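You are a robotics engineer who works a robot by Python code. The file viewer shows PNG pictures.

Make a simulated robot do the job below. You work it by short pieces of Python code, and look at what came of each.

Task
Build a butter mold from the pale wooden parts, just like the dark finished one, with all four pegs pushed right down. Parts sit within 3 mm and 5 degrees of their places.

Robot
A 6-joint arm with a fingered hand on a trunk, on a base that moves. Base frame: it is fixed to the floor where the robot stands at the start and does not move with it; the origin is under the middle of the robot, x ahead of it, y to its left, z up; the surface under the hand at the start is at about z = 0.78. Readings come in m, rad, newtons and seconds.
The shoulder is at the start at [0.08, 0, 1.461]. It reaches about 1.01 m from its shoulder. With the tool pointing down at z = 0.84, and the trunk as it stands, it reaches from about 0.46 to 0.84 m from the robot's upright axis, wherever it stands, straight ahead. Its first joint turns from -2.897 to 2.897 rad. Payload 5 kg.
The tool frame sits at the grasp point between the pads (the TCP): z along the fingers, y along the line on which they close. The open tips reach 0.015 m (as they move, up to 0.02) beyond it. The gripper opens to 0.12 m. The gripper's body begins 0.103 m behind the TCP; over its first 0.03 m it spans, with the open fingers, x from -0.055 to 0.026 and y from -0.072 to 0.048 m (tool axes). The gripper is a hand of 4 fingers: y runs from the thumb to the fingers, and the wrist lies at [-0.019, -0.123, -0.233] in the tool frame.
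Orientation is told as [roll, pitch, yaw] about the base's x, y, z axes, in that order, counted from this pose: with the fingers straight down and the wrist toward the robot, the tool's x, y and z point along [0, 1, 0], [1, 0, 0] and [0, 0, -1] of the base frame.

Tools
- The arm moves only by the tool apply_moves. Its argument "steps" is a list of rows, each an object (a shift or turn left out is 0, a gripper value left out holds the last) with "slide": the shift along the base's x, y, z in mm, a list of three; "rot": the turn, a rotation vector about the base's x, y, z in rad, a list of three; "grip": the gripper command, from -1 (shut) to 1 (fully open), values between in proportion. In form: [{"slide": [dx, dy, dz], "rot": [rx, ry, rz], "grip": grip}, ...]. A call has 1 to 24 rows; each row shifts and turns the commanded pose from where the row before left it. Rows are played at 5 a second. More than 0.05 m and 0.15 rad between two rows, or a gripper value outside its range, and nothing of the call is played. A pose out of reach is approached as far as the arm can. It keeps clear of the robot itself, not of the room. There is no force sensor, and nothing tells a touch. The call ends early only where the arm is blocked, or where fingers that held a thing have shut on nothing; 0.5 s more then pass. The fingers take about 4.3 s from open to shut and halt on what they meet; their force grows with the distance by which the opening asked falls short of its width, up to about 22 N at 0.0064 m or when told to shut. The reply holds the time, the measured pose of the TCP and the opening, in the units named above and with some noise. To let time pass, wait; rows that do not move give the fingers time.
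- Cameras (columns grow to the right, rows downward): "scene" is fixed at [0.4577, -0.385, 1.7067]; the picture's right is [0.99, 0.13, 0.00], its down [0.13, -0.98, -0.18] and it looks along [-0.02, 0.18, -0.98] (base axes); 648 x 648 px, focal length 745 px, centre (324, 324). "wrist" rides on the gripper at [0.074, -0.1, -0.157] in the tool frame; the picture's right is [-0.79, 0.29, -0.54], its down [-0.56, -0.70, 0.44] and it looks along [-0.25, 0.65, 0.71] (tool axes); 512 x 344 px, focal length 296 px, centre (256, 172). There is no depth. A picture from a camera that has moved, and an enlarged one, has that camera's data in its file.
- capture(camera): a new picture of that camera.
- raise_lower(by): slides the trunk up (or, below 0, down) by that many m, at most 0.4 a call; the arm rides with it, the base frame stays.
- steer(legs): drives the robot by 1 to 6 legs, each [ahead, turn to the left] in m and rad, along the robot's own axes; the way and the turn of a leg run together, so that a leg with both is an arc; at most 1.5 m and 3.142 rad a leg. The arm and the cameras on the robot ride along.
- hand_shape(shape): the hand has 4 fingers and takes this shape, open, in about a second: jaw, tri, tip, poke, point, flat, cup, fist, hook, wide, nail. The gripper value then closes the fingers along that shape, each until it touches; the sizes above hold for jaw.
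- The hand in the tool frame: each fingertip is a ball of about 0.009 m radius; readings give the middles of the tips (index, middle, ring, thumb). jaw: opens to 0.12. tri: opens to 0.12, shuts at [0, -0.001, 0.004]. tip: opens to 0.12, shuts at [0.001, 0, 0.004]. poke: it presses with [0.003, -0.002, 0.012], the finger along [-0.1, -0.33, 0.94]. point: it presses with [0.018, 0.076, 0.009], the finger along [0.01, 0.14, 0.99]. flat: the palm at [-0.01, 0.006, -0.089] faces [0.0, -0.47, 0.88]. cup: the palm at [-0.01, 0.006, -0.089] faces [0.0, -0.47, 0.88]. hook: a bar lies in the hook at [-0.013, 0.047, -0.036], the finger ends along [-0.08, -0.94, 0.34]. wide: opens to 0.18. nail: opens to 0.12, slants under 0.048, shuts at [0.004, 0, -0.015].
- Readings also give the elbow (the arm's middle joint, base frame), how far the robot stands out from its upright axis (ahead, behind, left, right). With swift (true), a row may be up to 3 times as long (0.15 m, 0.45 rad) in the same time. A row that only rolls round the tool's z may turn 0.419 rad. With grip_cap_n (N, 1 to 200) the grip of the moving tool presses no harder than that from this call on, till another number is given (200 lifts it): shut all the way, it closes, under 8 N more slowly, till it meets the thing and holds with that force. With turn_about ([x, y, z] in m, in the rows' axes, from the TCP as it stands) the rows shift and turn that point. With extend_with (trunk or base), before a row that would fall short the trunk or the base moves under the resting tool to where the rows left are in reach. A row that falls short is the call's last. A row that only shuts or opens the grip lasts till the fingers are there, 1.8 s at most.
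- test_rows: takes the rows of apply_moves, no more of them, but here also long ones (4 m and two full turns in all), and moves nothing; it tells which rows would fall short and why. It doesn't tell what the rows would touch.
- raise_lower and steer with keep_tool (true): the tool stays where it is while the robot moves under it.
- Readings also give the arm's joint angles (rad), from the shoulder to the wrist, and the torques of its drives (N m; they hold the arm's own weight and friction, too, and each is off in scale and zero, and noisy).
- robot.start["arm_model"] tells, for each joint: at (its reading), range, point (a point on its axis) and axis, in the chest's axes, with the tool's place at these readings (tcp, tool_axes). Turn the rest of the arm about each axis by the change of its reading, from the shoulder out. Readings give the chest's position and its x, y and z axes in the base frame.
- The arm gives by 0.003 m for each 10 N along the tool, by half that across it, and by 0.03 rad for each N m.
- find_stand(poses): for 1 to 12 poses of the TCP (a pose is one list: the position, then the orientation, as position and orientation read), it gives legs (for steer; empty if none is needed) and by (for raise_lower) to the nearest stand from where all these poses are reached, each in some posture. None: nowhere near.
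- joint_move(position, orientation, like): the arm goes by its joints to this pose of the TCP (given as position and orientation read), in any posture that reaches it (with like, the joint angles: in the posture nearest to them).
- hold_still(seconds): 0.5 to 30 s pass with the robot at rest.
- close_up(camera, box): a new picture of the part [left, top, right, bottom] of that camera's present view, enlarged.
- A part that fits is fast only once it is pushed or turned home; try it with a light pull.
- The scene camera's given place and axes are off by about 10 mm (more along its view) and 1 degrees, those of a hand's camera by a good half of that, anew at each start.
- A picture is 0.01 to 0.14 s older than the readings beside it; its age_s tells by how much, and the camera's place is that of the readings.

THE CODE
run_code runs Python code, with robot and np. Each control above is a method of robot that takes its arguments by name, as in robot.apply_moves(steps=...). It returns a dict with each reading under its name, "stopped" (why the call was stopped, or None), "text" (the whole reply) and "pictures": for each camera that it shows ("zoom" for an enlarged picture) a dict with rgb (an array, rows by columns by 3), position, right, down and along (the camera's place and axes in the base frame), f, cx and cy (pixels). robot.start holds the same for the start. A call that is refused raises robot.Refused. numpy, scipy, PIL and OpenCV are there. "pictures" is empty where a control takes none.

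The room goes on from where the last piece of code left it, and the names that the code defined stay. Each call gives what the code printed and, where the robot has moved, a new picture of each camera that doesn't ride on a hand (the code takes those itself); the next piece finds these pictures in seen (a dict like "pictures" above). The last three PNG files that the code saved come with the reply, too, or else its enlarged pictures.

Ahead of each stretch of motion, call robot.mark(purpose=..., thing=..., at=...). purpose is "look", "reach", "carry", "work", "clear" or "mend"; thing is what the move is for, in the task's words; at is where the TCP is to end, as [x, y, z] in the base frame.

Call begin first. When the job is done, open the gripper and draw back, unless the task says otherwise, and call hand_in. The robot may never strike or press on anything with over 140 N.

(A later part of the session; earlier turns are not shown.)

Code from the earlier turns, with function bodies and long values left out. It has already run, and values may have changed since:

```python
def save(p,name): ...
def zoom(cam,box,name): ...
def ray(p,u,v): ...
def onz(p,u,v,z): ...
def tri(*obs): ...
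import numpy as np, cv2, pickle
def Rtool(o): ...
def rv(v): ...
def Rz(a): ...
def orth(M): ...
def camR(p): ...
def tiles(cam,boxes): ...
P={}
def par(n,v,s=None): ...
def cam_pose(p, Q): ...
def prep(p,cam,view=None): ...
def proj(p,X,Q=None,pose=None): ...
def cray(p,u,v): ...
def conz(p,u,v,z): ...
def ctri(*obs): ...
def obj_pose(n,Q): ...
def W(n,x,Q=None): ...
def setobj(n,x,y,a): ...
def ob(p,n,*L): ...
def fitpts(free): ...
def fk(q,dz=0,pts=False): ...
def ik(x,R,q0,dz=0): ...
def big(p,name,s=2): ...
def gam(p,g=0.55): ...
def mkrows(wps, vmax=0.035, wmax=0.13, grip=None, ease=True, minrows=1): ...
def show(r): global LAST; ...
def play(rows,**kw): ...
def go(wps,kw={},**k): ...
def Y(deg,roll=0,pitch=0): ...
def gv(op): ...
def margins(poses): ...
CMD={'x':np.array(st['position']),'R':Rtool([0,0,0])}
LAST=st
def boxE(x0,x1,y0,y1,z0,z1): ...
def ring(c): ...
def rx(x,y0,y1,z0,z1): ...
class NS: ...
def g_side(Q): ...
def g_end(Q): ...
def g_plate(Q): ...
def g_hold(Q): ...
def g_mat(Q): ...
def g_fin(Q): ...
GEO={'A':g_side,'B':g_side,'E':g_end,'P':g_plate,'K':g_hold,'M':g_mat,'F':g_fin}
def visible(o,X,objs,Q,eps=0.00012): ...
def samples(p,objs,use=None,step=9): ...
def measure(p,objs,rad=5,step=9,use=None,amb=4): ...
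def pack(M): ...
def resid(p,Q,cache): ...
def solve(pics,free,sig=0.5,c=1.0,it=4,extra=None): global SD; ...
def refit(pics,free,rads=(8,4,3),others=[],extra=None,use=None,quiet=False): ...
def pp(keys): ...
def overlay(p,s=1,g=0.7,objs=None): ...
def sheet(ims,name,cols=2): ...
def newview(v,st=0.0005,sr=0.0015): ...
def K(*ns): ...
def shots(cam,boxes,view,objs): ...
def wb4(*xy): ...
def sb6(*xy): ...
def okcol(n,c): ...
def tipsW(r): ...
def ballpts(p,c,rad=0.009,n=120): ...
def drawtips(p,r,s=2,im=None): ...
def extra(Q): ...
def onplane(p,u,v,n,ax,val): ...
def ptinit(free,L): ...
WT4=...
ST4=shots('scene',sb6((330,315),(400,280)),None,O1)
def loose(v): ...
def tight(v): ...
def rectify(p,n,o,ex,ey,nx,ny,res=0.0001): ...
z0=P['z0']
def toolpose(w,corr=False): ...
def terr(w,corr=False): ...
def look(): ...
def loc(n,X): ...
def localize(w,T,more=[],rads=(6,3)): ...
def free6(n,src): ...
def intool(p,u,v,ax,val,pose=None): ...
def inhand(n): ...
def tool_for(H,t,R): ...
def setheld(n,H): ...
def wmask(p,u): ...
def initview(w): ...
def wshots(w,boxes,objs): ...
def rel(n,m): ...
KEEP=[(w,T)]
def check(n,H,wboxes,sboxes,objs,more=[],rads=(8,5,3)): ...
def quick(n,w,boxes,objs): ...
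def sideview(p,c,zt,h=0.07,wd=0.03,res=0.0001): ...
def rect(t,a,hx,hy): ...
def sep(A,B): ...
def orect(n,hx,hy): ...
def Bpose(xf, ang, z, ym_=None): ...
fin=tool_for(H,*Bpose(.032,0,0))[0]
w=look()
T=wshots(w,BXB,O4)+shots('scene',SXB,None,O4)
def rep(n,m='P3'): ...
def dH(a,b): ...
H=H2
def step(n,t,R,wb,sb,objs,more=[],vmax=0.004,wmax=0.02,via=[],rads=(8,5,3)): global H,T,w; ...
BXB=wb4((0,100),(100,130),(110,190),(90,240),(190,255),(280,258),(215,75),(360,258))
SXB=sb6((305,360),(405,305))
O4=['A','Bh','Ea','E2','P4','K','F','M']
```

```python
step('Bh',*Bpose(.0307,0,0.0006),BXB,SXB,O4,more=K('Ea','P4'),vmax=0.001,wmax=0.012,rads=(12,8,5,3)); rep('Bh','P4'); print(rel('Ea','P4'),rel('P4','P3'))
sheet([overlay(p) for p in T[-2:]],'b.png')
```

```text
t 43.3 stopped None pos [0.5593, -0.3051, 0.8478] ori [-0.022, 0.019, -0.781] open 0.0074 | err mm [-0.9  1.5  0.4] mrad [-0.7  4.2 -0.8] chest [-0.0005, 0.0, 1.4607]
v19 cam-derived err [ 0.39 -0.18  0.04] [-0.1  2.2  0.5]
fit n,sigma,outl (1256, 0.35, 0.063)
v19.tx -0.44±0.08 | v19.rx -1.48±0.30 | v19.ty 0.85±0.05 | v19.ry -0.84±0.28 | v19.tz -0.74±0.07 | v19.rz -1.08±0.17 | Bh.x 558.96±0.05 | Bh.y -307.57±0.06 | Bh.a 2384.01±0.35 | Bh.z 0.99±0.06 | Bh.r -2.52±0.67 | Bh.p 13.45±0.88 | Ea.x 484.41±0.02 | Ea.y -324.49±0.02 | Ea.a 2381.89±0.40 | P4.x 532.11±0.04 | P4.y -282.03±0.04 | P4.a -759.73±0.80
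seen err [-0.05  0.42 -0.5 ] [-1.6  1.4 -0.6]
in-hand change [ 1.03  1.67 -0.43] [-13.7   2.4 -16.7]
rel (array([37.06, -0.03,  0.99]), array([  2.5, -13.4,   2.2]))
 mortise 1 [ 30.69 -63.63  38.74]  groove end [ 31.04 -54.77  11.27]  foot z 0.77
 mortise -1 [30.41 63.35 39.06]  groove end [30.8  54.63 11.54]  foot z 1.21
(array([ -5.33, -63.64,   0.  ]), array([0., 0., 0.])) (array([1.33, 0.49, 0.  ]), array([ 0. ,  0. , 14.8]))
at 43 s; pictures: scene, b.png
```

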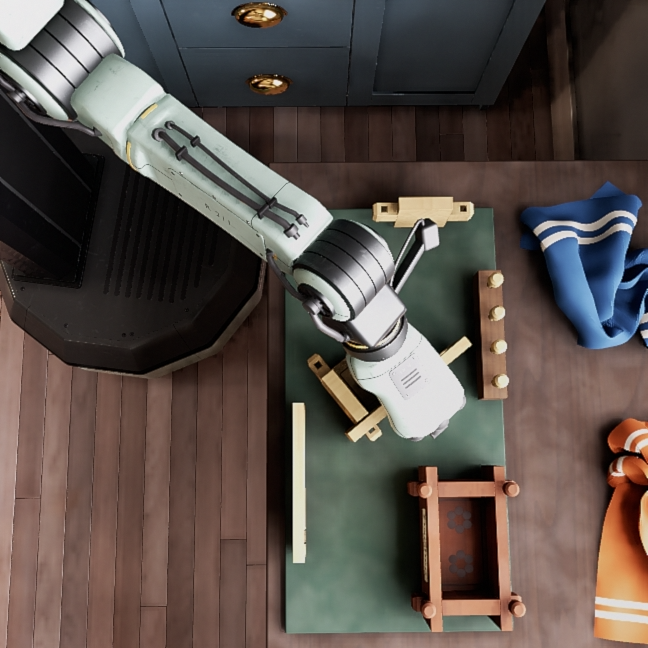

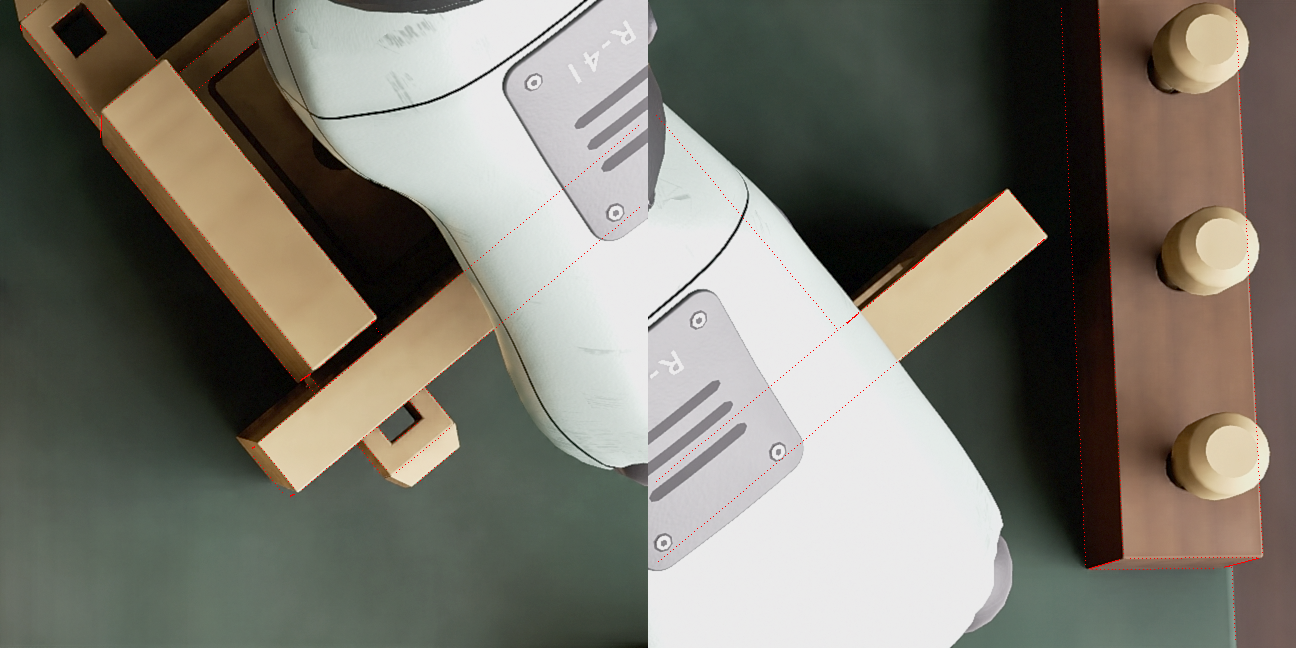

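```python
def score(pics,use):
    s=0
    for p in pics:
        p['M']=pack(measure(p,p['objs'],3,use=use)); r=resid(p,P,{}); s+=np.exp(-r**2/2/0.6**2).sum()
    return s
def multistart(pics,n,deltas,rads=(8,5,3)):
    base={k:P[k] for k in K(n)};best=None
    for dl in deltas:
        P.update(base); t=W(n,[dl.get('x',0),dl.get('y',0),0]); P[n+'.x'],P[n+'.y']=t[:2]
        for k in 'azrp':
            if k in dl: P[n+'.'+k]+=dl[k]
        try: refit(pics,K(n),rads=rads,use=[n],quiet=True)
        except Exception as e: continue
        s=score(pics,[n])
        if best is None or s>best[0]: best=(s,{k:P[k] for k in K(n)})
    P.update(best[1]); return best[0]
print(multistart(T,'P4',[dict(x=x) for x in (0,-.002,-.004,-.006)]))
print(multistart(T,'Bh',[dict(x=-p*0.06,p=p) for p in (0,-.02,-.04,-.06)]))
localize(w,T,K('Bh','Ea','P4'),rads=(5,3)); rep('Bh','P4'); print(rel('Ea','P4'),rel('P4','P3'))
H2=inhand('Bh'); dH(H2,H); H=H2
sheet([overlay(p) for p in T[-2:]],'b.png'); sheet([overlay(p,g=.5) for p in T[:6]],'a.png')
```

```text
134.06248411145825
371.15786366375244
fit n,sigma,outl (1429, 0.33, 0.019)
v19.tx -0.61±0.07 | v19.rx -0.63±0.30 | v19.ty 0.77±0.05 | v19.ry -0.98±0.27 | v19.tz -0.51±0.07 | v19.rz -0.58±0.16 | Bh.x 555.97±0.04 | Bh.y -304.89±0.03 | Bh.a 2383.52±0.27 | Bh.z 0.76±0.05 | Bh.r -0.18±0.50 | Bh.p -43.66±0.68 | Ea.x 484.41±0.02 | Ea.y -324.50±0.02 | Ea.a 2381.87±0.40 | P4.x 528.36±0.04 | P4.y -278.51±0.04 | P4.a -757.21±0.75
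seen err [-0.13  0.48 -0.37] [-0.7  1.3 -0.1]
rel (array([38.18, -0.21,  0.76]), array([ 0.2, 43.7, -0.9]))
 mortise 1 [ 33.79 -63.7   38.97]  groove end [ 32.6 -54.9  11.5]  foot z 0.74
 mortise -1 [33.9  63.28 38.99]  groove end [32.7  54.5  11.52]  foot z 0.77
(array([ -0.35, -63.61,   0.  ]), array([ 0. ,  0. , -2.5])) (array([-3.81,  0.38,  0.  ]), array([ 0. ,  0. , 17.3]))
in-hand change [-0.19 -4.01  0.3 ] [57.  -3.6 -0.6]
at 43 s; pictures: b.png, a.png
```

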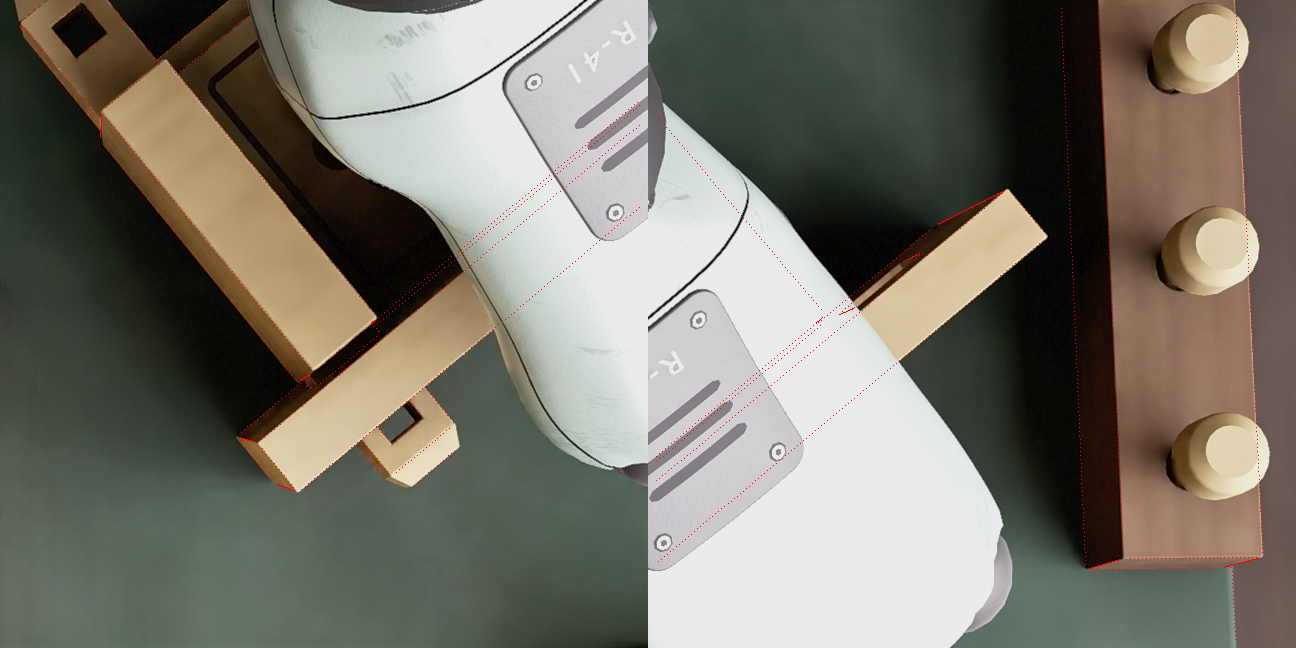

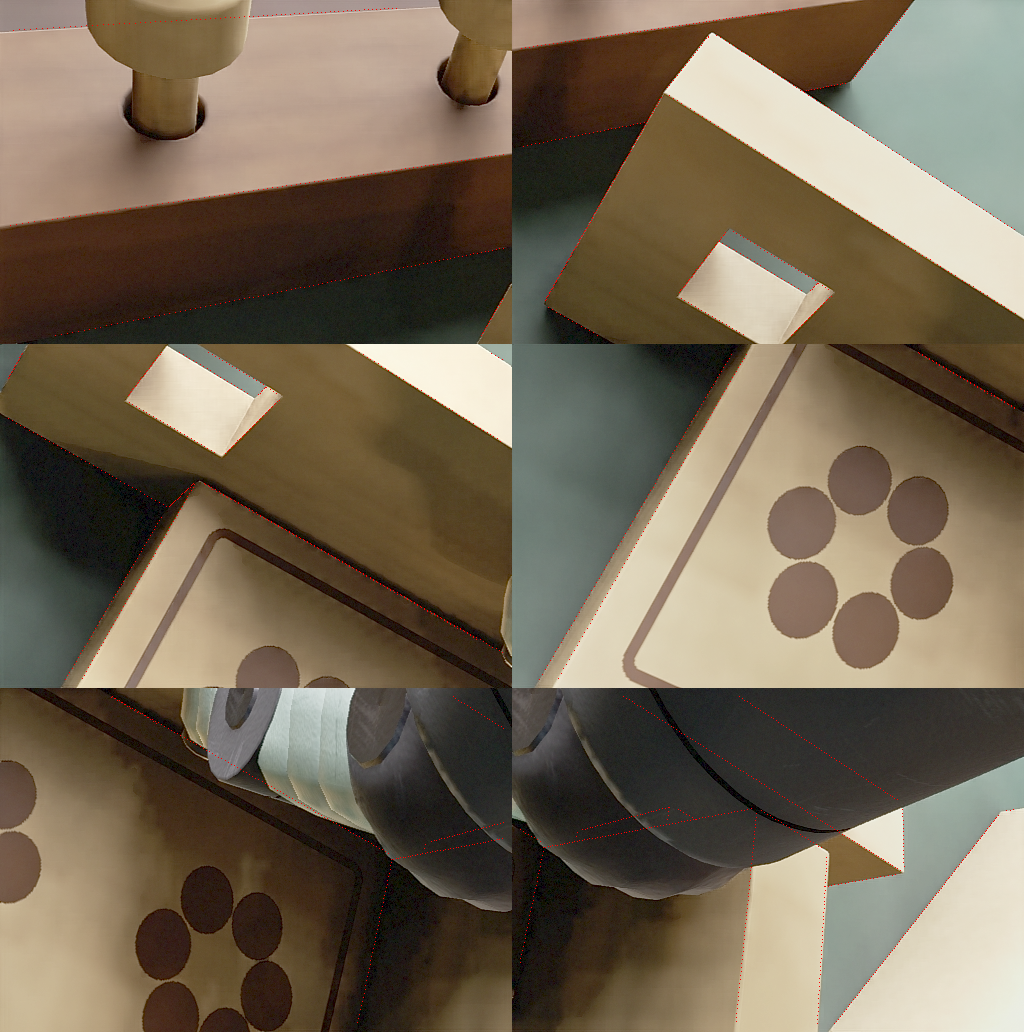

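```python
def check(n,H,wboxes,sboxes,objs,more=[],rads=(8,5,3)):
    setheld(n,H); w=look(); initview(w)
    T=wshots(w,wboxes,objs)+(shots('scene',sboxes,None,objs) if sboxes else [])
    v=w['view']; w['objs']=objs; loose(v); st_=[o for o in objs if o!=n]
    refit([w],K(v),rads=(3,2),use=st_,quiet=True); refit(T,K(v),rads=(6,3),use=st_,quiet=True)
    if n[0] in 'AB': multistart(T,n,[dict(x=-p*0.053,p=p) for p in (0,-.04,.04)]+[dict(a=a) for a in (-.03,.03)],rads=(12,8,5,3))
    else: multistart(T,n,[dict(y=r*0.05,r=r) for r in (0,-.04,.04)]+[dict(a=a) for a in (-.03,.03)],rads=(12,8,5,3))
    for m in dict.fromkeys(k.split('.')[0] for k in more): multistart(T,m,[dict(x=x) for x in (0,-.0025,.0025,-.005,.005)])
    localize(w,T,K(n)+more,rads=(5,3)); KEEP.append((w,T)); return w,T
step('Bh',W('P4',[0.0380,-0.0002,0.0]),Rz(P['P4.a']+np.pi),BXB,SXB,O4,more=K('Ea','P4'),vmax=0.001,wmax=0.015); rep('Bh','P4'); print(rel('Ea','P4'),rel('P4','P3'))
sheet([overlay(p) for p in T[-2:]],'b.png')
```

```text
t 44.6 stopped None pos [0.5583, -0.3035, 0.8456] ori [-0.019, -0.025, -0.78] open 0.0074 | err mm [ 0.1  1.3 -1.2] mrad [ 0.7  2.4 -0.7] chest [-0.0004, 0.0, 1.4607]
v20 cam-derived err [-1.84  0.95  0.44] [-0.4  3.6 -0.8]
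fit n,sigma,outl (1375, 0.34, 0.012)
v20.tx 1.00±0.07 | v20.rx 1.46±0.26 | v20.ty -0.97±0.05 | v20.ry -0.40±0.26 | v20.tz -0.21±0.06 | v20.rz 1.14±0.15 | Bh.x 554.95±0.04 | Bh.y -304.72±0.04 | Bh.a 2386.17±0.30 | Bh.z 0.48±0.05 | Bh.r 0.44±0.49 | Bh.p -10.13±0.61 | Ea.x 484.21±0.02 | Ea.y -324.43±0.02 | Ea.a 2380.66±0.39 | P4.x 524.26±0.03 | P4.y -274.95±0.04 | P4.a -757.91±0.83
seen err [-0.63  0.23  0.05] [1.  3.2 0.4]
in-hand change [-0.6  -0.65 -0.49] [10.1 -0.6 -2. ]
rel (array([42.74, -0.52,  0.48]), array([-0.5, 10.1,  2.5]))
 mortise 1 [ 37.29 -64.01  38.57]  groove end [ 36.99 -55.23  11.06]  foot z 0.52
 mortise -1 [36.97 62.97 38.51]  groove end [36.72 54.17 11.02]  foot z 0.44
(array([  4.92, -63.47,   0.  ]), array([ 0.,  0., -3.])) (array([-9.22,  0.06,  0.  ]), array([ 0. ,  0. , 16.6]))
at 45 s; pictures: scene, b.png
```

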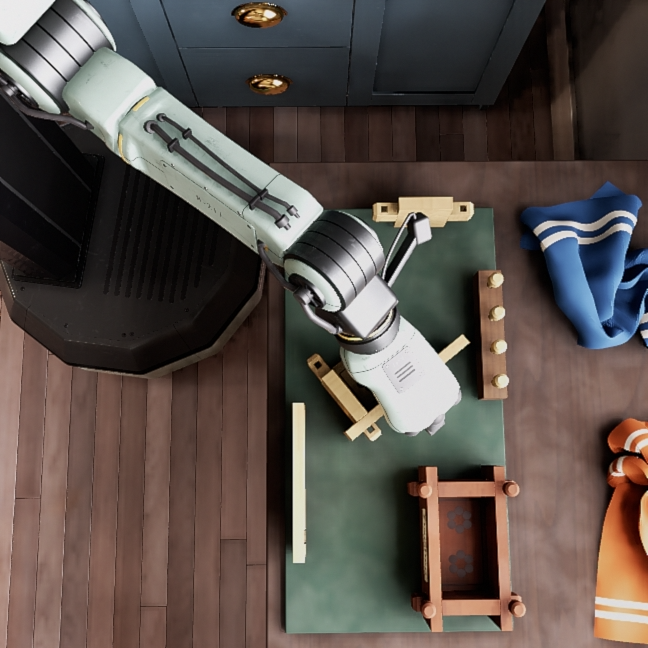

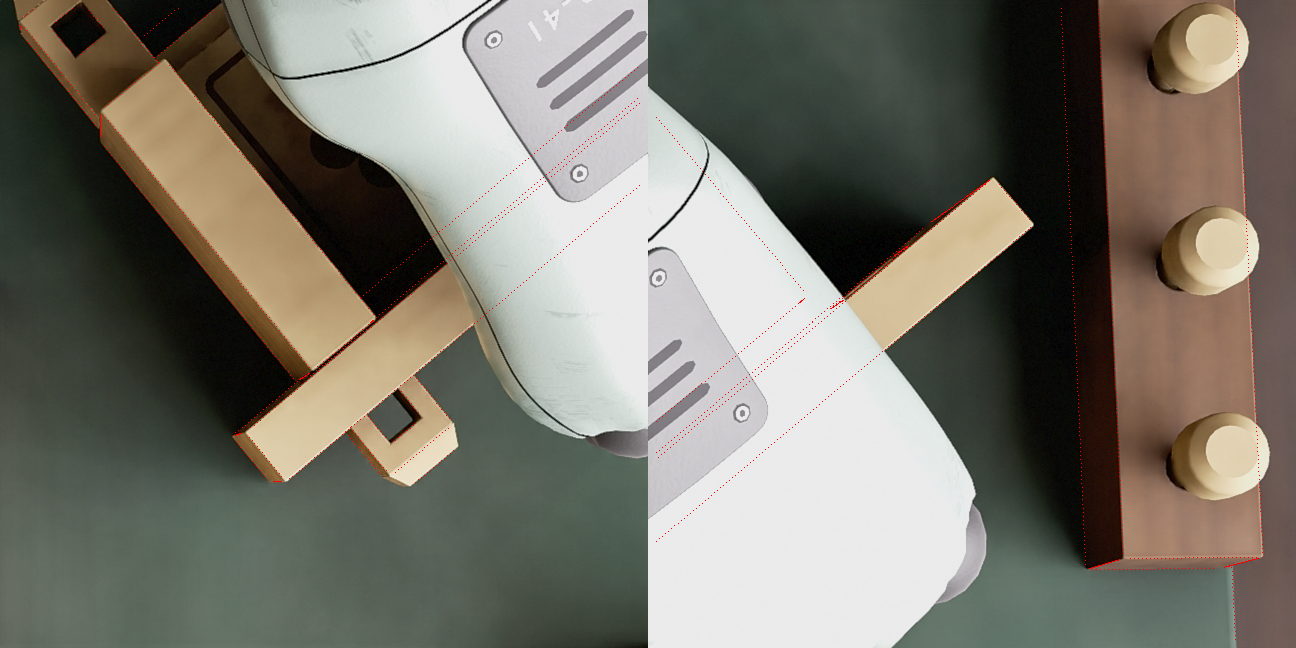

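```python
def g_plate(Q):
    q=NS(Q);E=boxE(-q.Wp,q.Wp,-q.Lp,q.Lp,0,q.Hp);B=[(-q.Wp,q.Wp,-q.Lp,q.Lp,0,q.Hp),(-q.xq,q.xq,-q.yq,q.yq,q.zq0,q.zq1)]
    z=q.Hp+0.0003
    for s in (1,-1):
        E+=rx(s*q.xq,-q.yq,q.yq,q.zq0,q.zq1)
    for s in (1,-1):
        for e in (-q.bw,q.bw):
            E+=[[(s*(q.bx+e),-.045,z),(s*(q.bx+e),.045,z)],[(-.022,s*(q.by+e),z),(.022,s*(q.by+e),z)]]
    return np.array(E),np.array(B)
GEO['P']=g_plate; par('bx',.0261,.01);par('by',.0491,.01);par('bw',.0007,.01)
refit(ST4+WT4[:4],['bx','by','bw'],rads=(4,3),use=['P2']); pp(['bx','by','bw'])
multistart(T,'P4',[dict(x=x) for x in (0,.002,.005)]); print(rel('Ea','P4'),rel('Bh','P4'))
rows,_=mkrows([tool_for(H,W('Bh',[0,0,-0.0005]),Rz(P['Bh.a']))]); play(rows)
x0=CMD['x'].copy(); Rc=CMD['R'].copy()
robot.mark(purpose='clear',thing='pale long side',at=[float(a) for a in x0+[0,0,0.035]])
r=play([{'grip':gv(0.03)}])
Rg=Y(np.degrees(P['E2.a']-0.03)-90,pitch=-0.033); xg=W('E2',[0,0,0.048])-Rg@[0,-0.0005,0.0043]
BIAS=np.array([-0.0004,0.0009,0.])
robot.mark(purpose='reach',thing='second pale end piece',at=[float(a) for a in xg])
rows,poses=mkrows([(x0+[0,0,0.036],Rc),((x0+xg)/2+[0,0,0.052],Y(-64,pitch=-0.033)),(xg-BIAS+[0,0,0.043],Rg)],vmax=0.028,wmax=0.1); print(margins(poses))
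r=play(rows+[{},{}])
setobj('Bs',P['Bh.x'],P['Bh.y'],P['Bh.a']); O5=['A','Bs','Ea','E2','P4','K','F','M']
w=look(); initview(w); sheet([drawtips(w,LAST,2,overlay(w,2,objs=O5))],'a.png')
```

```text
fit n,sigma,outl (1562, 0.42, 0.012)
bx 26.21±0.01 | by 48.52±0.02 | bw 0.75±0.01
(array([ -0.05, -63.46,   0.  ]), array([ 0. ,  0. , -4.8])) (array([37.89, -0.59,  0.48]), array([-0.4, 10.1,  0.7]))
t 45.2 stopped None pos [0.5578, -0.3039, 0.8458] ori [-0.017, -0.039, -0.779] open 0.0075 | err mm [ 0.   0.5 -0.5] mrad [-1.1 -1.3  0.4] chest [-0.0007, 0.0002, 1.4607]
t 46.6 stopped None pos [0.5575, -0.3043, 0.8463] ori [-0.019, -0.034, -0.779] open 0.0297 | err mm [-0.3  0.1 -0. ] mrad [1.  3.7 0.3] chest [-0.0006, 0.0001, 1.4607]
[0.91, 0.84, 0.78, 0.72, 0.66, 0.59, 0.51, 0.43, 0.35, 0.28, 0.24]
t 49.4 stopped None pos [0.5535, -0.0856, 0.8852] ori [0.003, -0.034, -1.464] open 0.0303 | err mm [-0. -0. -0.] mrad [-0.7 -3.1 -0. ] chest [-0.0007, 0.0, 1.4607]
v21 cam-derived err [-2.01  2.43  1.3 ] [ 0.4 -0.4 -2. ]
at 49 s; pictures: scene, a.png
```

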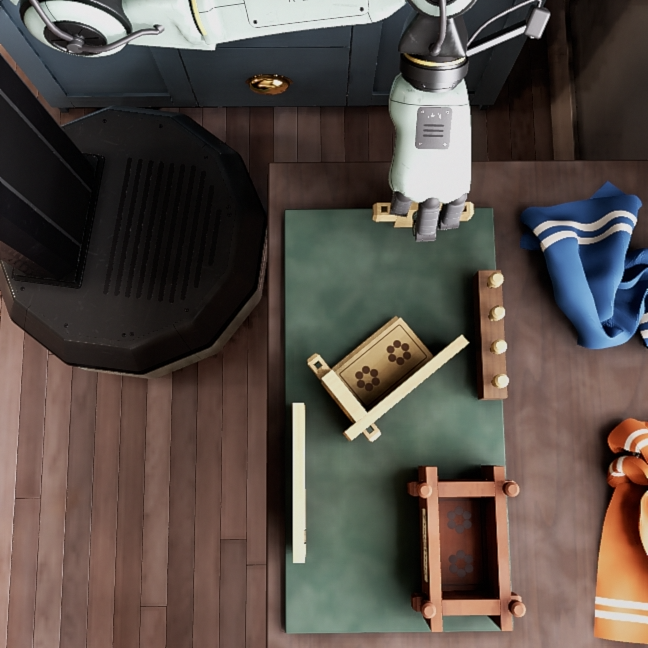

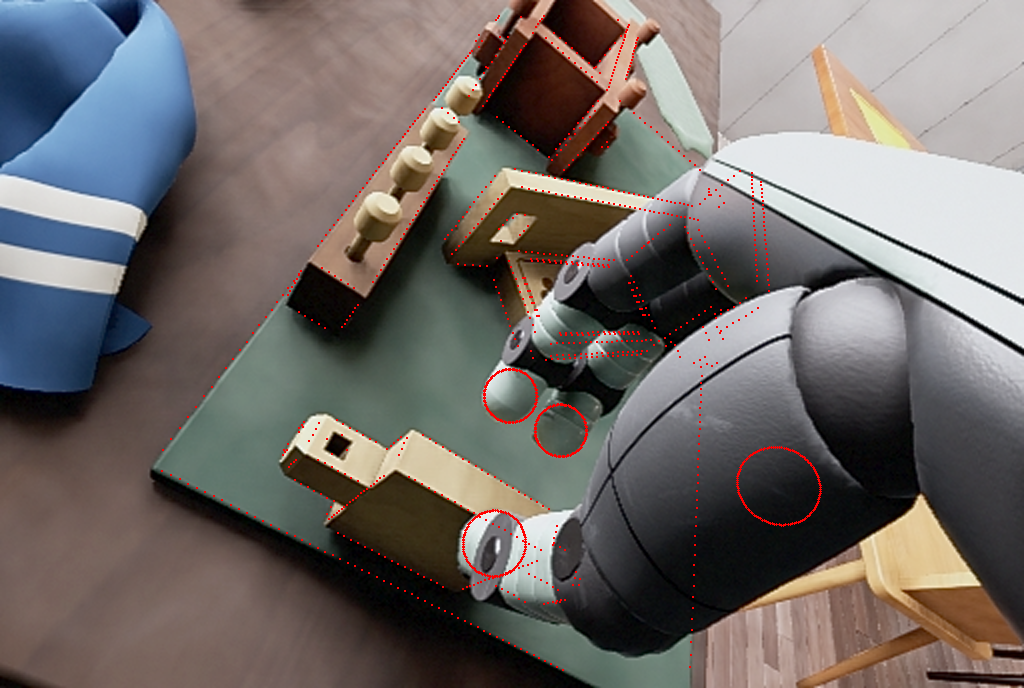

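```python
TS=shots('scene',sb6((297,342),(370,305)),None,O5)
T=wshots(w,wb4((130,90),(220,0),(215,75),(130,195),(160,225),(65,180)),O5)+TS
par('Bs.p',0,0.05);par('Bs.r',0,1e-5);par('Bs.z',0,1e-4)
localize(w,T,K('Bs','Ea','P4'),rads=(6,4,3)); rep('Bs','P4'); print(rel('Ea','P4')); KEEP.append((w,T))
x,R=toolpose(w,True); print(loc('E2',np.array(LAST['fingertips'])@R.T+x)*1000)
sheet([overlay(p) for p in TS],'a.png')
```

```text
fit n,sigma,outl (1857, 0.4, 0.06)
v21.tx 2.17±0.08 | v21.rx -2.08±0.21 | v21.ty -0.77±0.03 | v21.ry 0.10±0.39 | v21.tz -1.02±0.11 | v21.rz 0.61±0.09 | Bs.x 554.66±0.06 | Bs.y -305.39±0.06 | Bs.a 2383.50±0.46 | Bs.p -1.68±1.32 | Bs.r 0.00±0.01 | Bs.z -0.11±0.05 | Ea.x 483.88±0.02 | Ea.y -324.65±0.02 | Ea.a 2370.72±0.38 | P4.x 527.82±0.02 | P4.y -278.16±0.02 | P4.a -755.56±0.64
seen err [0.22 1.31 0.52] [-1.7 -0.3 -1.4]
rel (array([38.21, -1.42, -0.11]), array([ 0. ,  1.7, -2.5]))
 mortise 1 [ 32.11 -64.89  37.9 ]  groove end [ 32.09 -56.1   10.4 ]  foot z -0.11
 mortise -1 [32.43 62.08 37.9 ]  groove end [32.37 53.3  10.4 ]  foot z -0.11
(array([ -0.11, -63.97,   0.  ]), array([  0. ,   0. , -15.3]))
[[ 10.8043 -24.1137  92.0553]
 [-11.7914 -23.6242  91.4598]
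 [-32.5915  11.9889 161.2875]
 [  1.5596  25.534   92.1436]]
at 49 s; pictures: a.png
```

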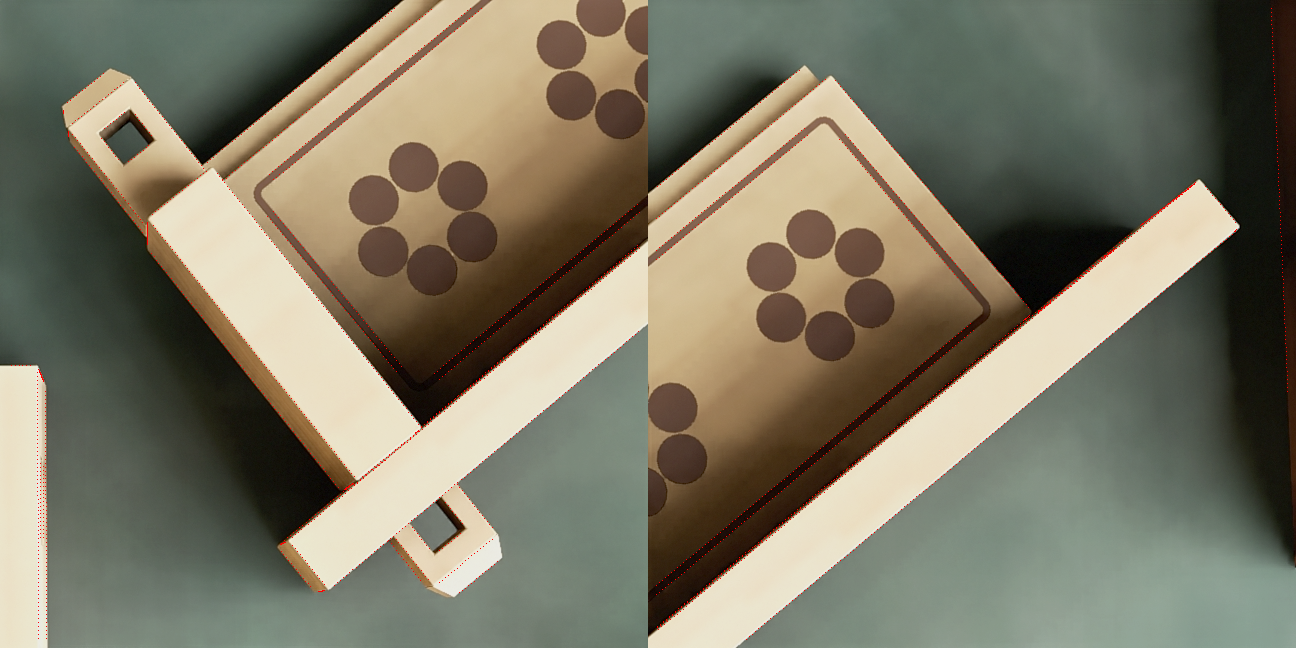

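```python
BIAS=np.array([0.0001,0.0014,0.0004])
r=go([(xg-BIAS,Rg)],vmax=0.015,grip=gv(0.027))
r=play([{'grip':-1},{},{},{}],grip_cap_n=10); print(r['fingertips'])
free6('Eh','E2'); O6=['A','Bs','Ea','Eh','P4','K','F','M']
H=inhand('Eh')
w,T=check('Eh',H,wb4((150,60),(240,0),(225,45),(155,175),(180,205),(70,160)),sb6((370,165)),O6)
print(rel('Eh','E2')); H=inhand('Eh')
def Epose(back,dy,z,ang=0):   # end in line with B's open mortise, 'back' short of home, dy outward
    return W('Bs',[P['Ts']+P['Le']+back,-P['ym']-dy,0])*[1,1,0]+[0,0,z0+z],Rz(P['Bs.a']-np.pi+ang)
t1,R1=Epose(.034,.007,.008); print(t1)
wps=[tool_for(H,[0.553,-0.092,z0+0.013],Rz(P['Eh.a']-0.03)),tool_for(H,[0.553,-0.15,z0+0.018],Rz(-0.42)),tool_for(H,t1,R1)]
rows,poses=mkrows(wps,vmax=0.015,wmax=0.08); print(margins(poses))
for x,R in poses[::2]+poses[-1:]:
    t=x+BIAS+R@H[0];Ro=R@H[1];a=np.arctan2(Ro[1,0],Ro[0,0]);rb=rect(t,a,.0613,.008)
    print(round((t[2]-z0)*1000),'holder',sep(rb,orect('K',.014,.078)),'B',sep(rb,orect('Bs',.006,.088)),'plate',sep(rb,orect('P4',.0373,.055)))
```

```text
t 50.5 stopped None pos [0.5524, -0.0845, 0.8422] ori [0.001, -0.032, -1.464] open 0.0244 | err mm [-0.6  1.6  0.4] mrad [ 1.1 -0.9 -0.1] chest [-0.0005, 0.0002, 1.4607]
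t 52.5 stopped None pos [0.5525, -0.0845, 0.8427] ori [0.002, -0.032, -1.464] open 0.0084 | err mm [-0.5  1.6  0.9] mrad [ 1.2 -1.9 -0.1] chest [-0.0007, 0.0002, 1.4607]
[[0.0119, 0.0139, 0.0054], [-0.0116, 0.0154, 0.0044], [-0.0333, -0.0072, -0.0758], [0.0001, -0.0153, 0.004]]
v22 cam-derived err [-0.73  1.56  0.5 ] [ 3.2 -1.7 -0.4]
fit n,sigma,outl (1146, 0.51, 0.069)
v22.tx 1.07±0.09 | v22.rx -1.56±0.24 | v22.ty -0.23±0.05 | v22.ry 2.54±0.53 | v22.tz -1.21±0.09 | v22.rz 0.76±0.11 | Eh.x 552.59±0.03 | Eh.y -83.87±0.04 | Eh.a 167.46±0.41 | Eh.z 0.46±0.06 | Eh.r 31.40±0.86 | Eh.p 1.21±0.70
seen err [ 0.04  1.04 -0.37] [1.7 0.9 0.4]
(array([-0.42,  0.5 ,  0.46]), array([31.4,  1.7, 30.5]))
[ 0.5508 -0.2047  0.7987]
[0.33, 0.29, 0.26, 0.22, 0.19, 0.16, 0.13, 0.11, 0.08, 0.07, 0.06, 0.05, 0.05, 0.05]
6 holder 65.3 B 149.4 plate 113.6
16 holder 39.3 B 125.6 plate 98.6
17 holder 17.9 B 102.1 plate 86.1
18 holder 16.4 B 76.7 plate 72.1
18 holder 19.4 B 48.1 plate 55.0
15 holder 27.5 B 25.6 plate 33.7
10 holder 37.8 B 8.9 plate 11.4
8 holder 40.7 B 4.7 plate 6.1
at 53 s; pictures: scene, 330_zoom.png, 331_zoom.png, 332_zoom.png
```

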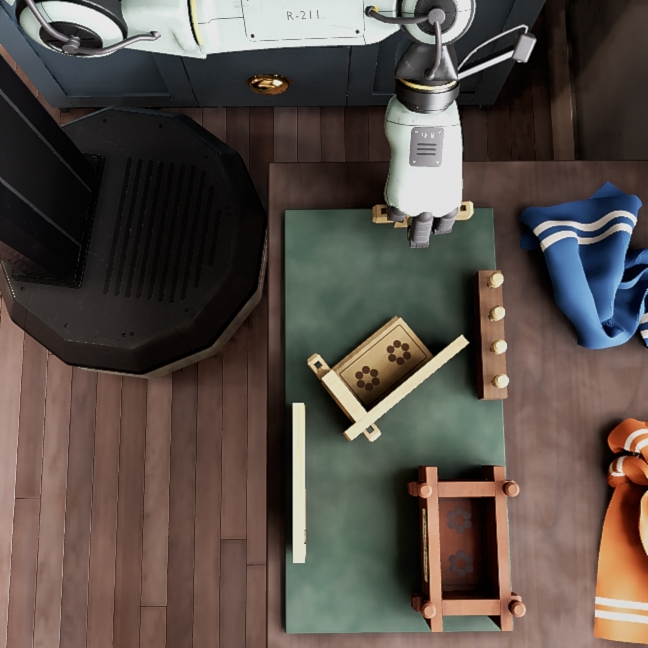

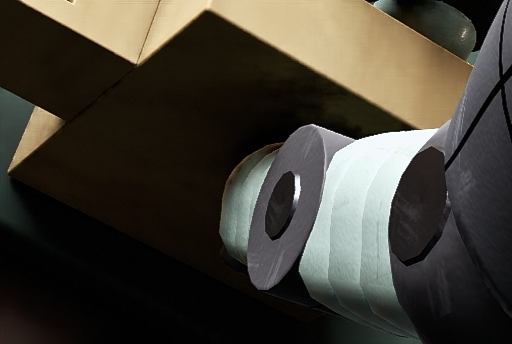

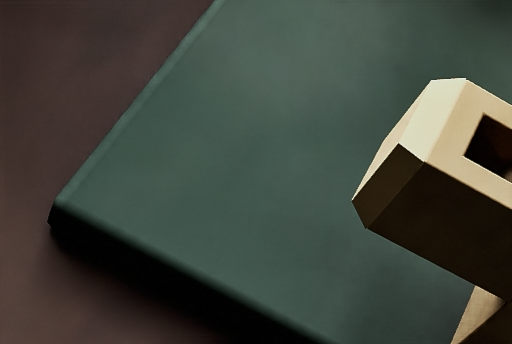

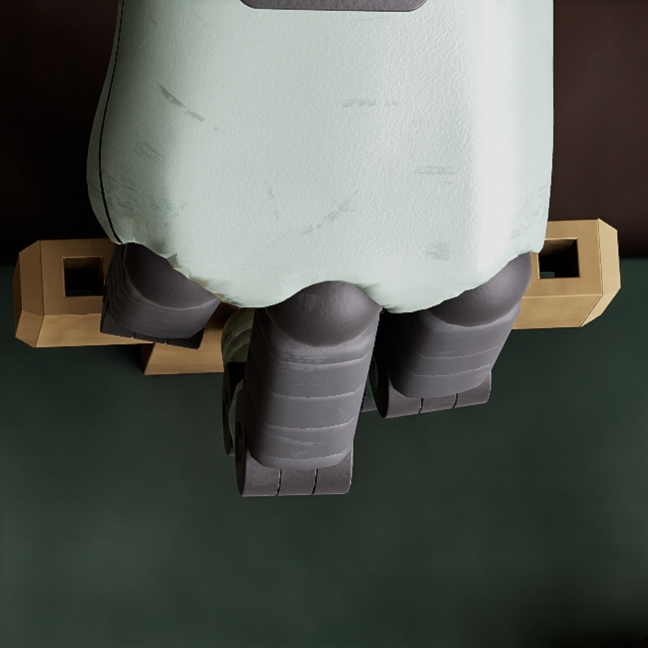

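```python
def unspring(n,key,frac,zc):
    c=W(n,[0,0,zc]); P[n+'.'+key]*=1-frac; dlt=c-W(n,[0,0,zc]); P[n+'.x']+=dlt[0];P[n+'.y']+=dlt[1]
unspring('Eh','r',0.85,0.048); H=inhand('Eh')
BIAS=np.array([-0.0006,0.0004,0.])
t1,R1=Epose(.035,.007,.008)
wps=[tool_for(H,[0.553,-0.092,z0+0.013],Rz(P['Eh.a']-0.03)),tool_for(H,[0.551,-0.15,z0+0.018],Rz(-0.42)),tool_for(H,t1,R1)]
fin=tool_for(H,*Epose(0,0,0))[0]
robot.mark(purpose='carry',thing='second pale end piece',at=[float(a) for a in fin])
rows,poses=mkrows(wps,vmax=0.015,wmax=0.08); print(margins(poses)[-3:])
r=play(rows+[{},{},{}])
setheld('Eh',H); w=look(); initview(w); sheet([overlay(w,2,objs=O6)],'a.png')
```

```text
[0.05, 0.05, 0.05]
t 56.0 stopped None pos [0.5511, -0.2038, 0.8504] ori [0.001, -0.037, -2.388] open 0.0084 | err mm [-0.3  0.4 -0.1] mrad [ 0.8 -0.1  1.5] chest [-0.0006, 0.0001, 1.4607]
v23 cam-derived err [-2.97  2.17  1.27] [ 1.8  1.1 -1.6]
at 56 s; pictures: scene, a.png
```

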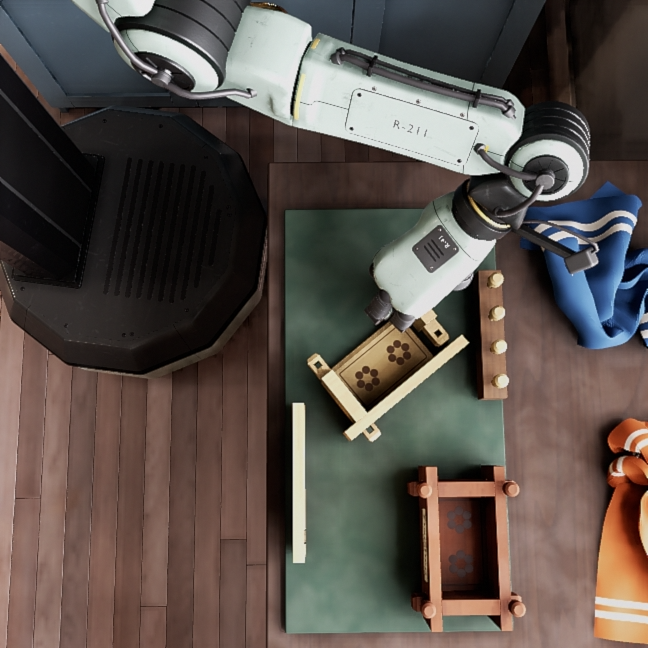

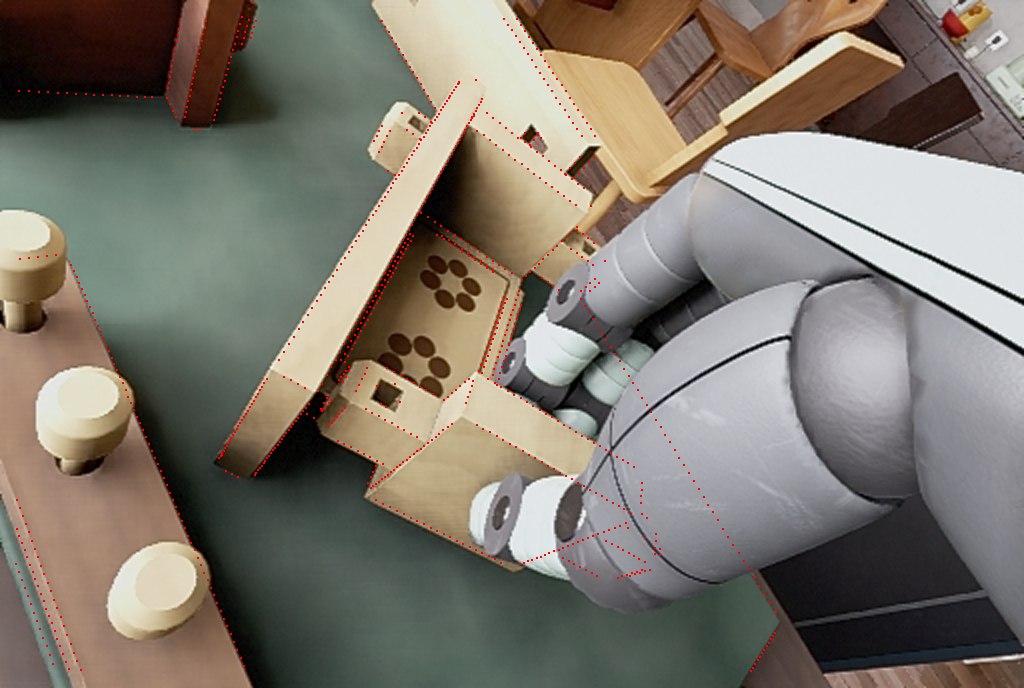

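```python
BXE=wb4((20,0),(180,0),(180,60),(150,115),(100,160),(155,175),(180,205),(20,240)); SXE=sb6((370,290),(297,342))
w,T=check('Eh',H,BXE,SXE,O6); localize(w,T,K('Eh','Bs','Ea','P4'),rads=(4,3))
H2=inhand('Eh'); dH(H2,H); H=H2
def repE(n='Eh'):
    m=np.array([P['Ts'],-P['ym'],0.0381])
    print('tenon vs mortise (out,lat,up): chamfer base',np.round((loc('Bs',W(n,[P['xc'],0,0.0381]))-m)*1000,2),'shoulder',np.round((loc('Bs',W(n,[P['Le'],0,0.0381]))-m)*1000,2),'foot z',np.round((W(n,[[.032,0,0],[-.032,0,0]])[:,2]-P['z0'])*1000,2))
    print('E/B',rel(n,'Bs'),'\nP/B',rel('P4','Bs'),'\nEa/B',rel('Ea','Bs'))
repE(); Bs0={k:P[k] for k in K('Bs')}
sheet([overlay(p) for p in T[2:8]],'a.png'); sheet([overlay(T[-2])],'b.png')
```

```text
v24 cam-derived err [-2.97  2.17  1.27] [ 1.8  1.1 -1.6]
fit n,sigma,outl (2503, 0.4, 0.061)
v24.tx 1.84±0.04 | v24.rx -0.45±0.24 | v24.ty -0.95±0.04 | v24.ry -0.34±0.23 | v24.tz -1.35±0.06 | v24.rz 0.74±0.10 | Eh.x 550.01±0.03 | Eh.y -201.99±0.04 | Eh.a -764.83±0.73 | Eh.z 9.04±0.05 | Eh.r 15.63±0.62 | Eh.p 15.24±0.59
seen err [-1.07  1.05 -0.12] [ 1.3  0.8 -0.8]
fit n,sigma,outl (2498, 0.4, 0.048)
v24.tx 1.70±0.05 | v24.rx -0.35±0.33 | v24.ty -0.97±0.07 | v24.ry -0.84±0.30 | v24.tz -1.26±0.08 | v24.rz 0.89±0.15 | Eh.x 549.98±0.03 | Eh.y -202.00±0.04 | Eh.a -764.65±0.74 | Eh.z 9.11±0.06 | Eh.r 15.69±0.65 | Eh.p 15.02±0.61 | Bs.x 554.71±0.06 | Bs.y -305.50±0.05 | Bs.a 2383.64±0.28 | Bs.p 0.49±1.00 | Bs.r 0.00±0.01 | Bs.z -0.01±0.06 | Ea.x 483.86±0.02 | Ea.y -324.62±0.02 | Ea.a 2370.84±0.35 | P4.x 527.77±0.02 | P4.y -278.20±0.02 | P4.a -755.65±0.46
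seen err [-1.13  1.03 -0.1 ] [ 1.4  0.3 -0.7]
in-hand change [-1.57 -1.27 -0.4 ] [ 14.8 -16.1   6. ]
tenon vs mortise (out,lat,up): chamfer base [10.77 -7.46  8.27] shoulder [36.   -7.62  8.66] foot z [8.63 9.59]
E/B (array([ 74.58, -71.92,   9.16]), array([-15.7, -15.5,  -6.7])) 
P/B (array([38.33, -1.31,  0.03]), array([-0. , -0.5,  2.3])) 
Ea/B (array([38.31, 62.59,  0.03]), array([  0. ,  -0.5, -12.8]))
at 56 s; pictures: a.png, b.png
```

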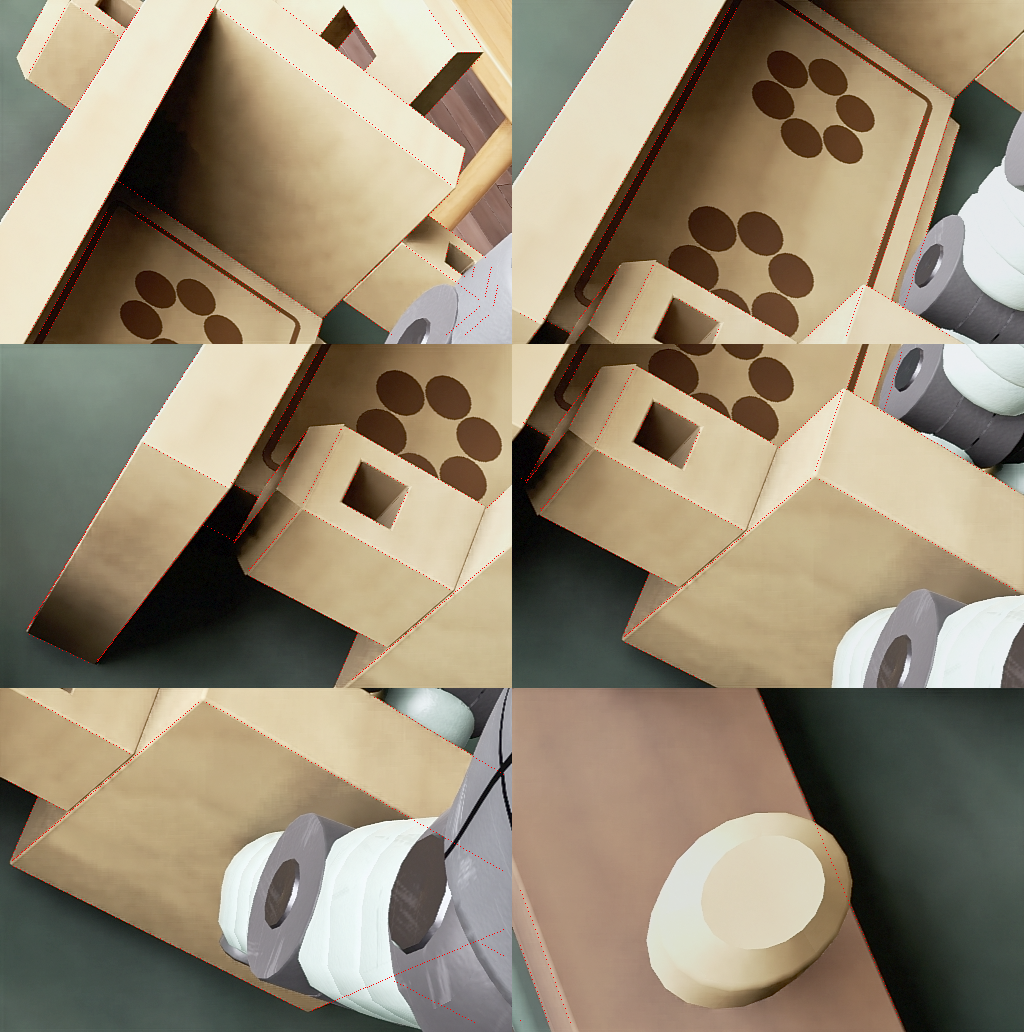

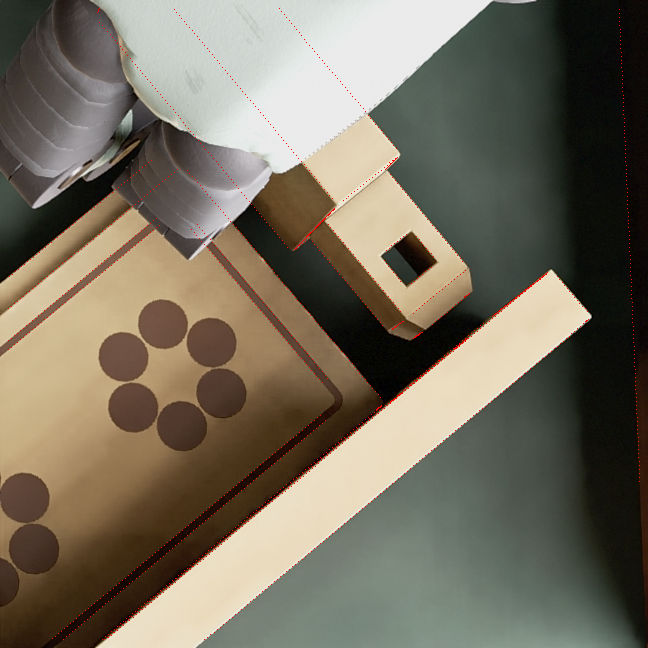

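```python
def check(n,H,wboxes,sboxes,objs,more=[],rads=(8,5,3)):
    setheld(n,H); w=look(); initview(w)
    T=wshots(w,wboxes,objs)+(shots('scene',sboxes,None,objs) if sboxes else [])
    v=w['view']; w['objs']=objs; loose(v); st_=[o for o in objs if o!=n]
    refit([w],K(v),rads=(3,2),use=st_,quiet=True); refit(T,K(v),rads=(6,3),use=st_,quiet=True)
    if n[0] in 'AB': multistart(T,n,[dict(x=-p*0.053,p=p) for p in (0,-.04,.04)]+[dict(a=a) for a in (-.03,.03)],rads=(12,8,5,3))
    else: multistart(T,n,[dict(y=r*0.05,r=r) for r in (0,-.04,.04)]+[dict(a=a) for a in (-.03,.03)],rads=(12,8,5,3))
    for m in dict.fromkeys(k.split('.')[0] for k in more): multistart(T,m,[dict(x=x) for x in (0,-.002,.002)])
    localize(w,T,K(n)+more,rads=(5,3)); KEEP.append((w,T)); return w,T
BXE=wb4((20,0),(180,0),(180,60),(150,115),(100,160),(155,175),(180,205),(0,240))
step('Eh',*Epose(.0312,-.0010,.0007),BXE,SXE,O6,more=K('Bs','Ea','P4'),via=[Epose(.032,.003,.0012)],vmax=0.003,wmax=0.01); repE()
sheet([overlay(T[-2]),overlay(T[4])],'b.png')
```

```text
t 57.7 stopped None pos [0.5489, -0.2126, 0.8424] ori [0.017, -0.05, -2.383] open 0.0084 | err mm [ 0.1  1.  -0.5] mrad [ 2.  -1.6  0.5] chest [-0.0004, 0.0001, 1.4607]
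v25 cam-derived err [-0.97  2.65 -0.53] [-0.7 -2.7 -0.9]
fit n,sigma,outl (1912, 0.45, 0.067)
v25.tx 0.74±0.05 | v25.rx 2.23±0.33 | v25.ty -2.09±0.07 | v25.ry 1.14±0.28 | v25.tz 0.18±0.07 | v25.rz 0.50±0.15 | Eh.x 548.68±0.03 | Eh.y -212.74±0.04 | Eh.a -769.62±0.72 | Eh.z 1.37±0.05 | Eh.r 4.23±0.64 | Eh.p -2.48±0.64 | Bs.x 554.70±0.07 | Bs.y -305.49±0.06 | Bs.a 2383.58±0.31 | Bs.p 0.62±1.22 | Bs.r 0.00±0.01 | Bs.z -0.03±0.05 | Ea.x 483.24±0.02 | Ea.y -325.22±0.02 | Ea.a 2382.27±0.36 | P4.x 527.86±0.03 | P4.y -278.14±0.03 | P4.a -759.18±0.66
seen err [-0.4   0.84 -0.25] [ 1.5 -1.6 -0.4]
in-hand change [ 1.01 -0.8   0.07] [ 4.1  1.7 11.8]
tenon vs mortise (out,lat,up): chamfer base [4.98 1.09 1.54] shoulder [30.21  0.8   1.5 ] foot z [1.45 1.29]
E/B (array([ 68.13, -63.22,   1.44]), array([ -4.2,   1.9, -11.6])) 
P/B (array([38.29, -1.42,  0.05]), array([ 0. , -0.6, -1.2])) 
Ea/B (array([38.34, 63.45,  0.05]), array([ 0. , -0.6, -1.3]))
at 58 s; pictures: scene, b.png
```

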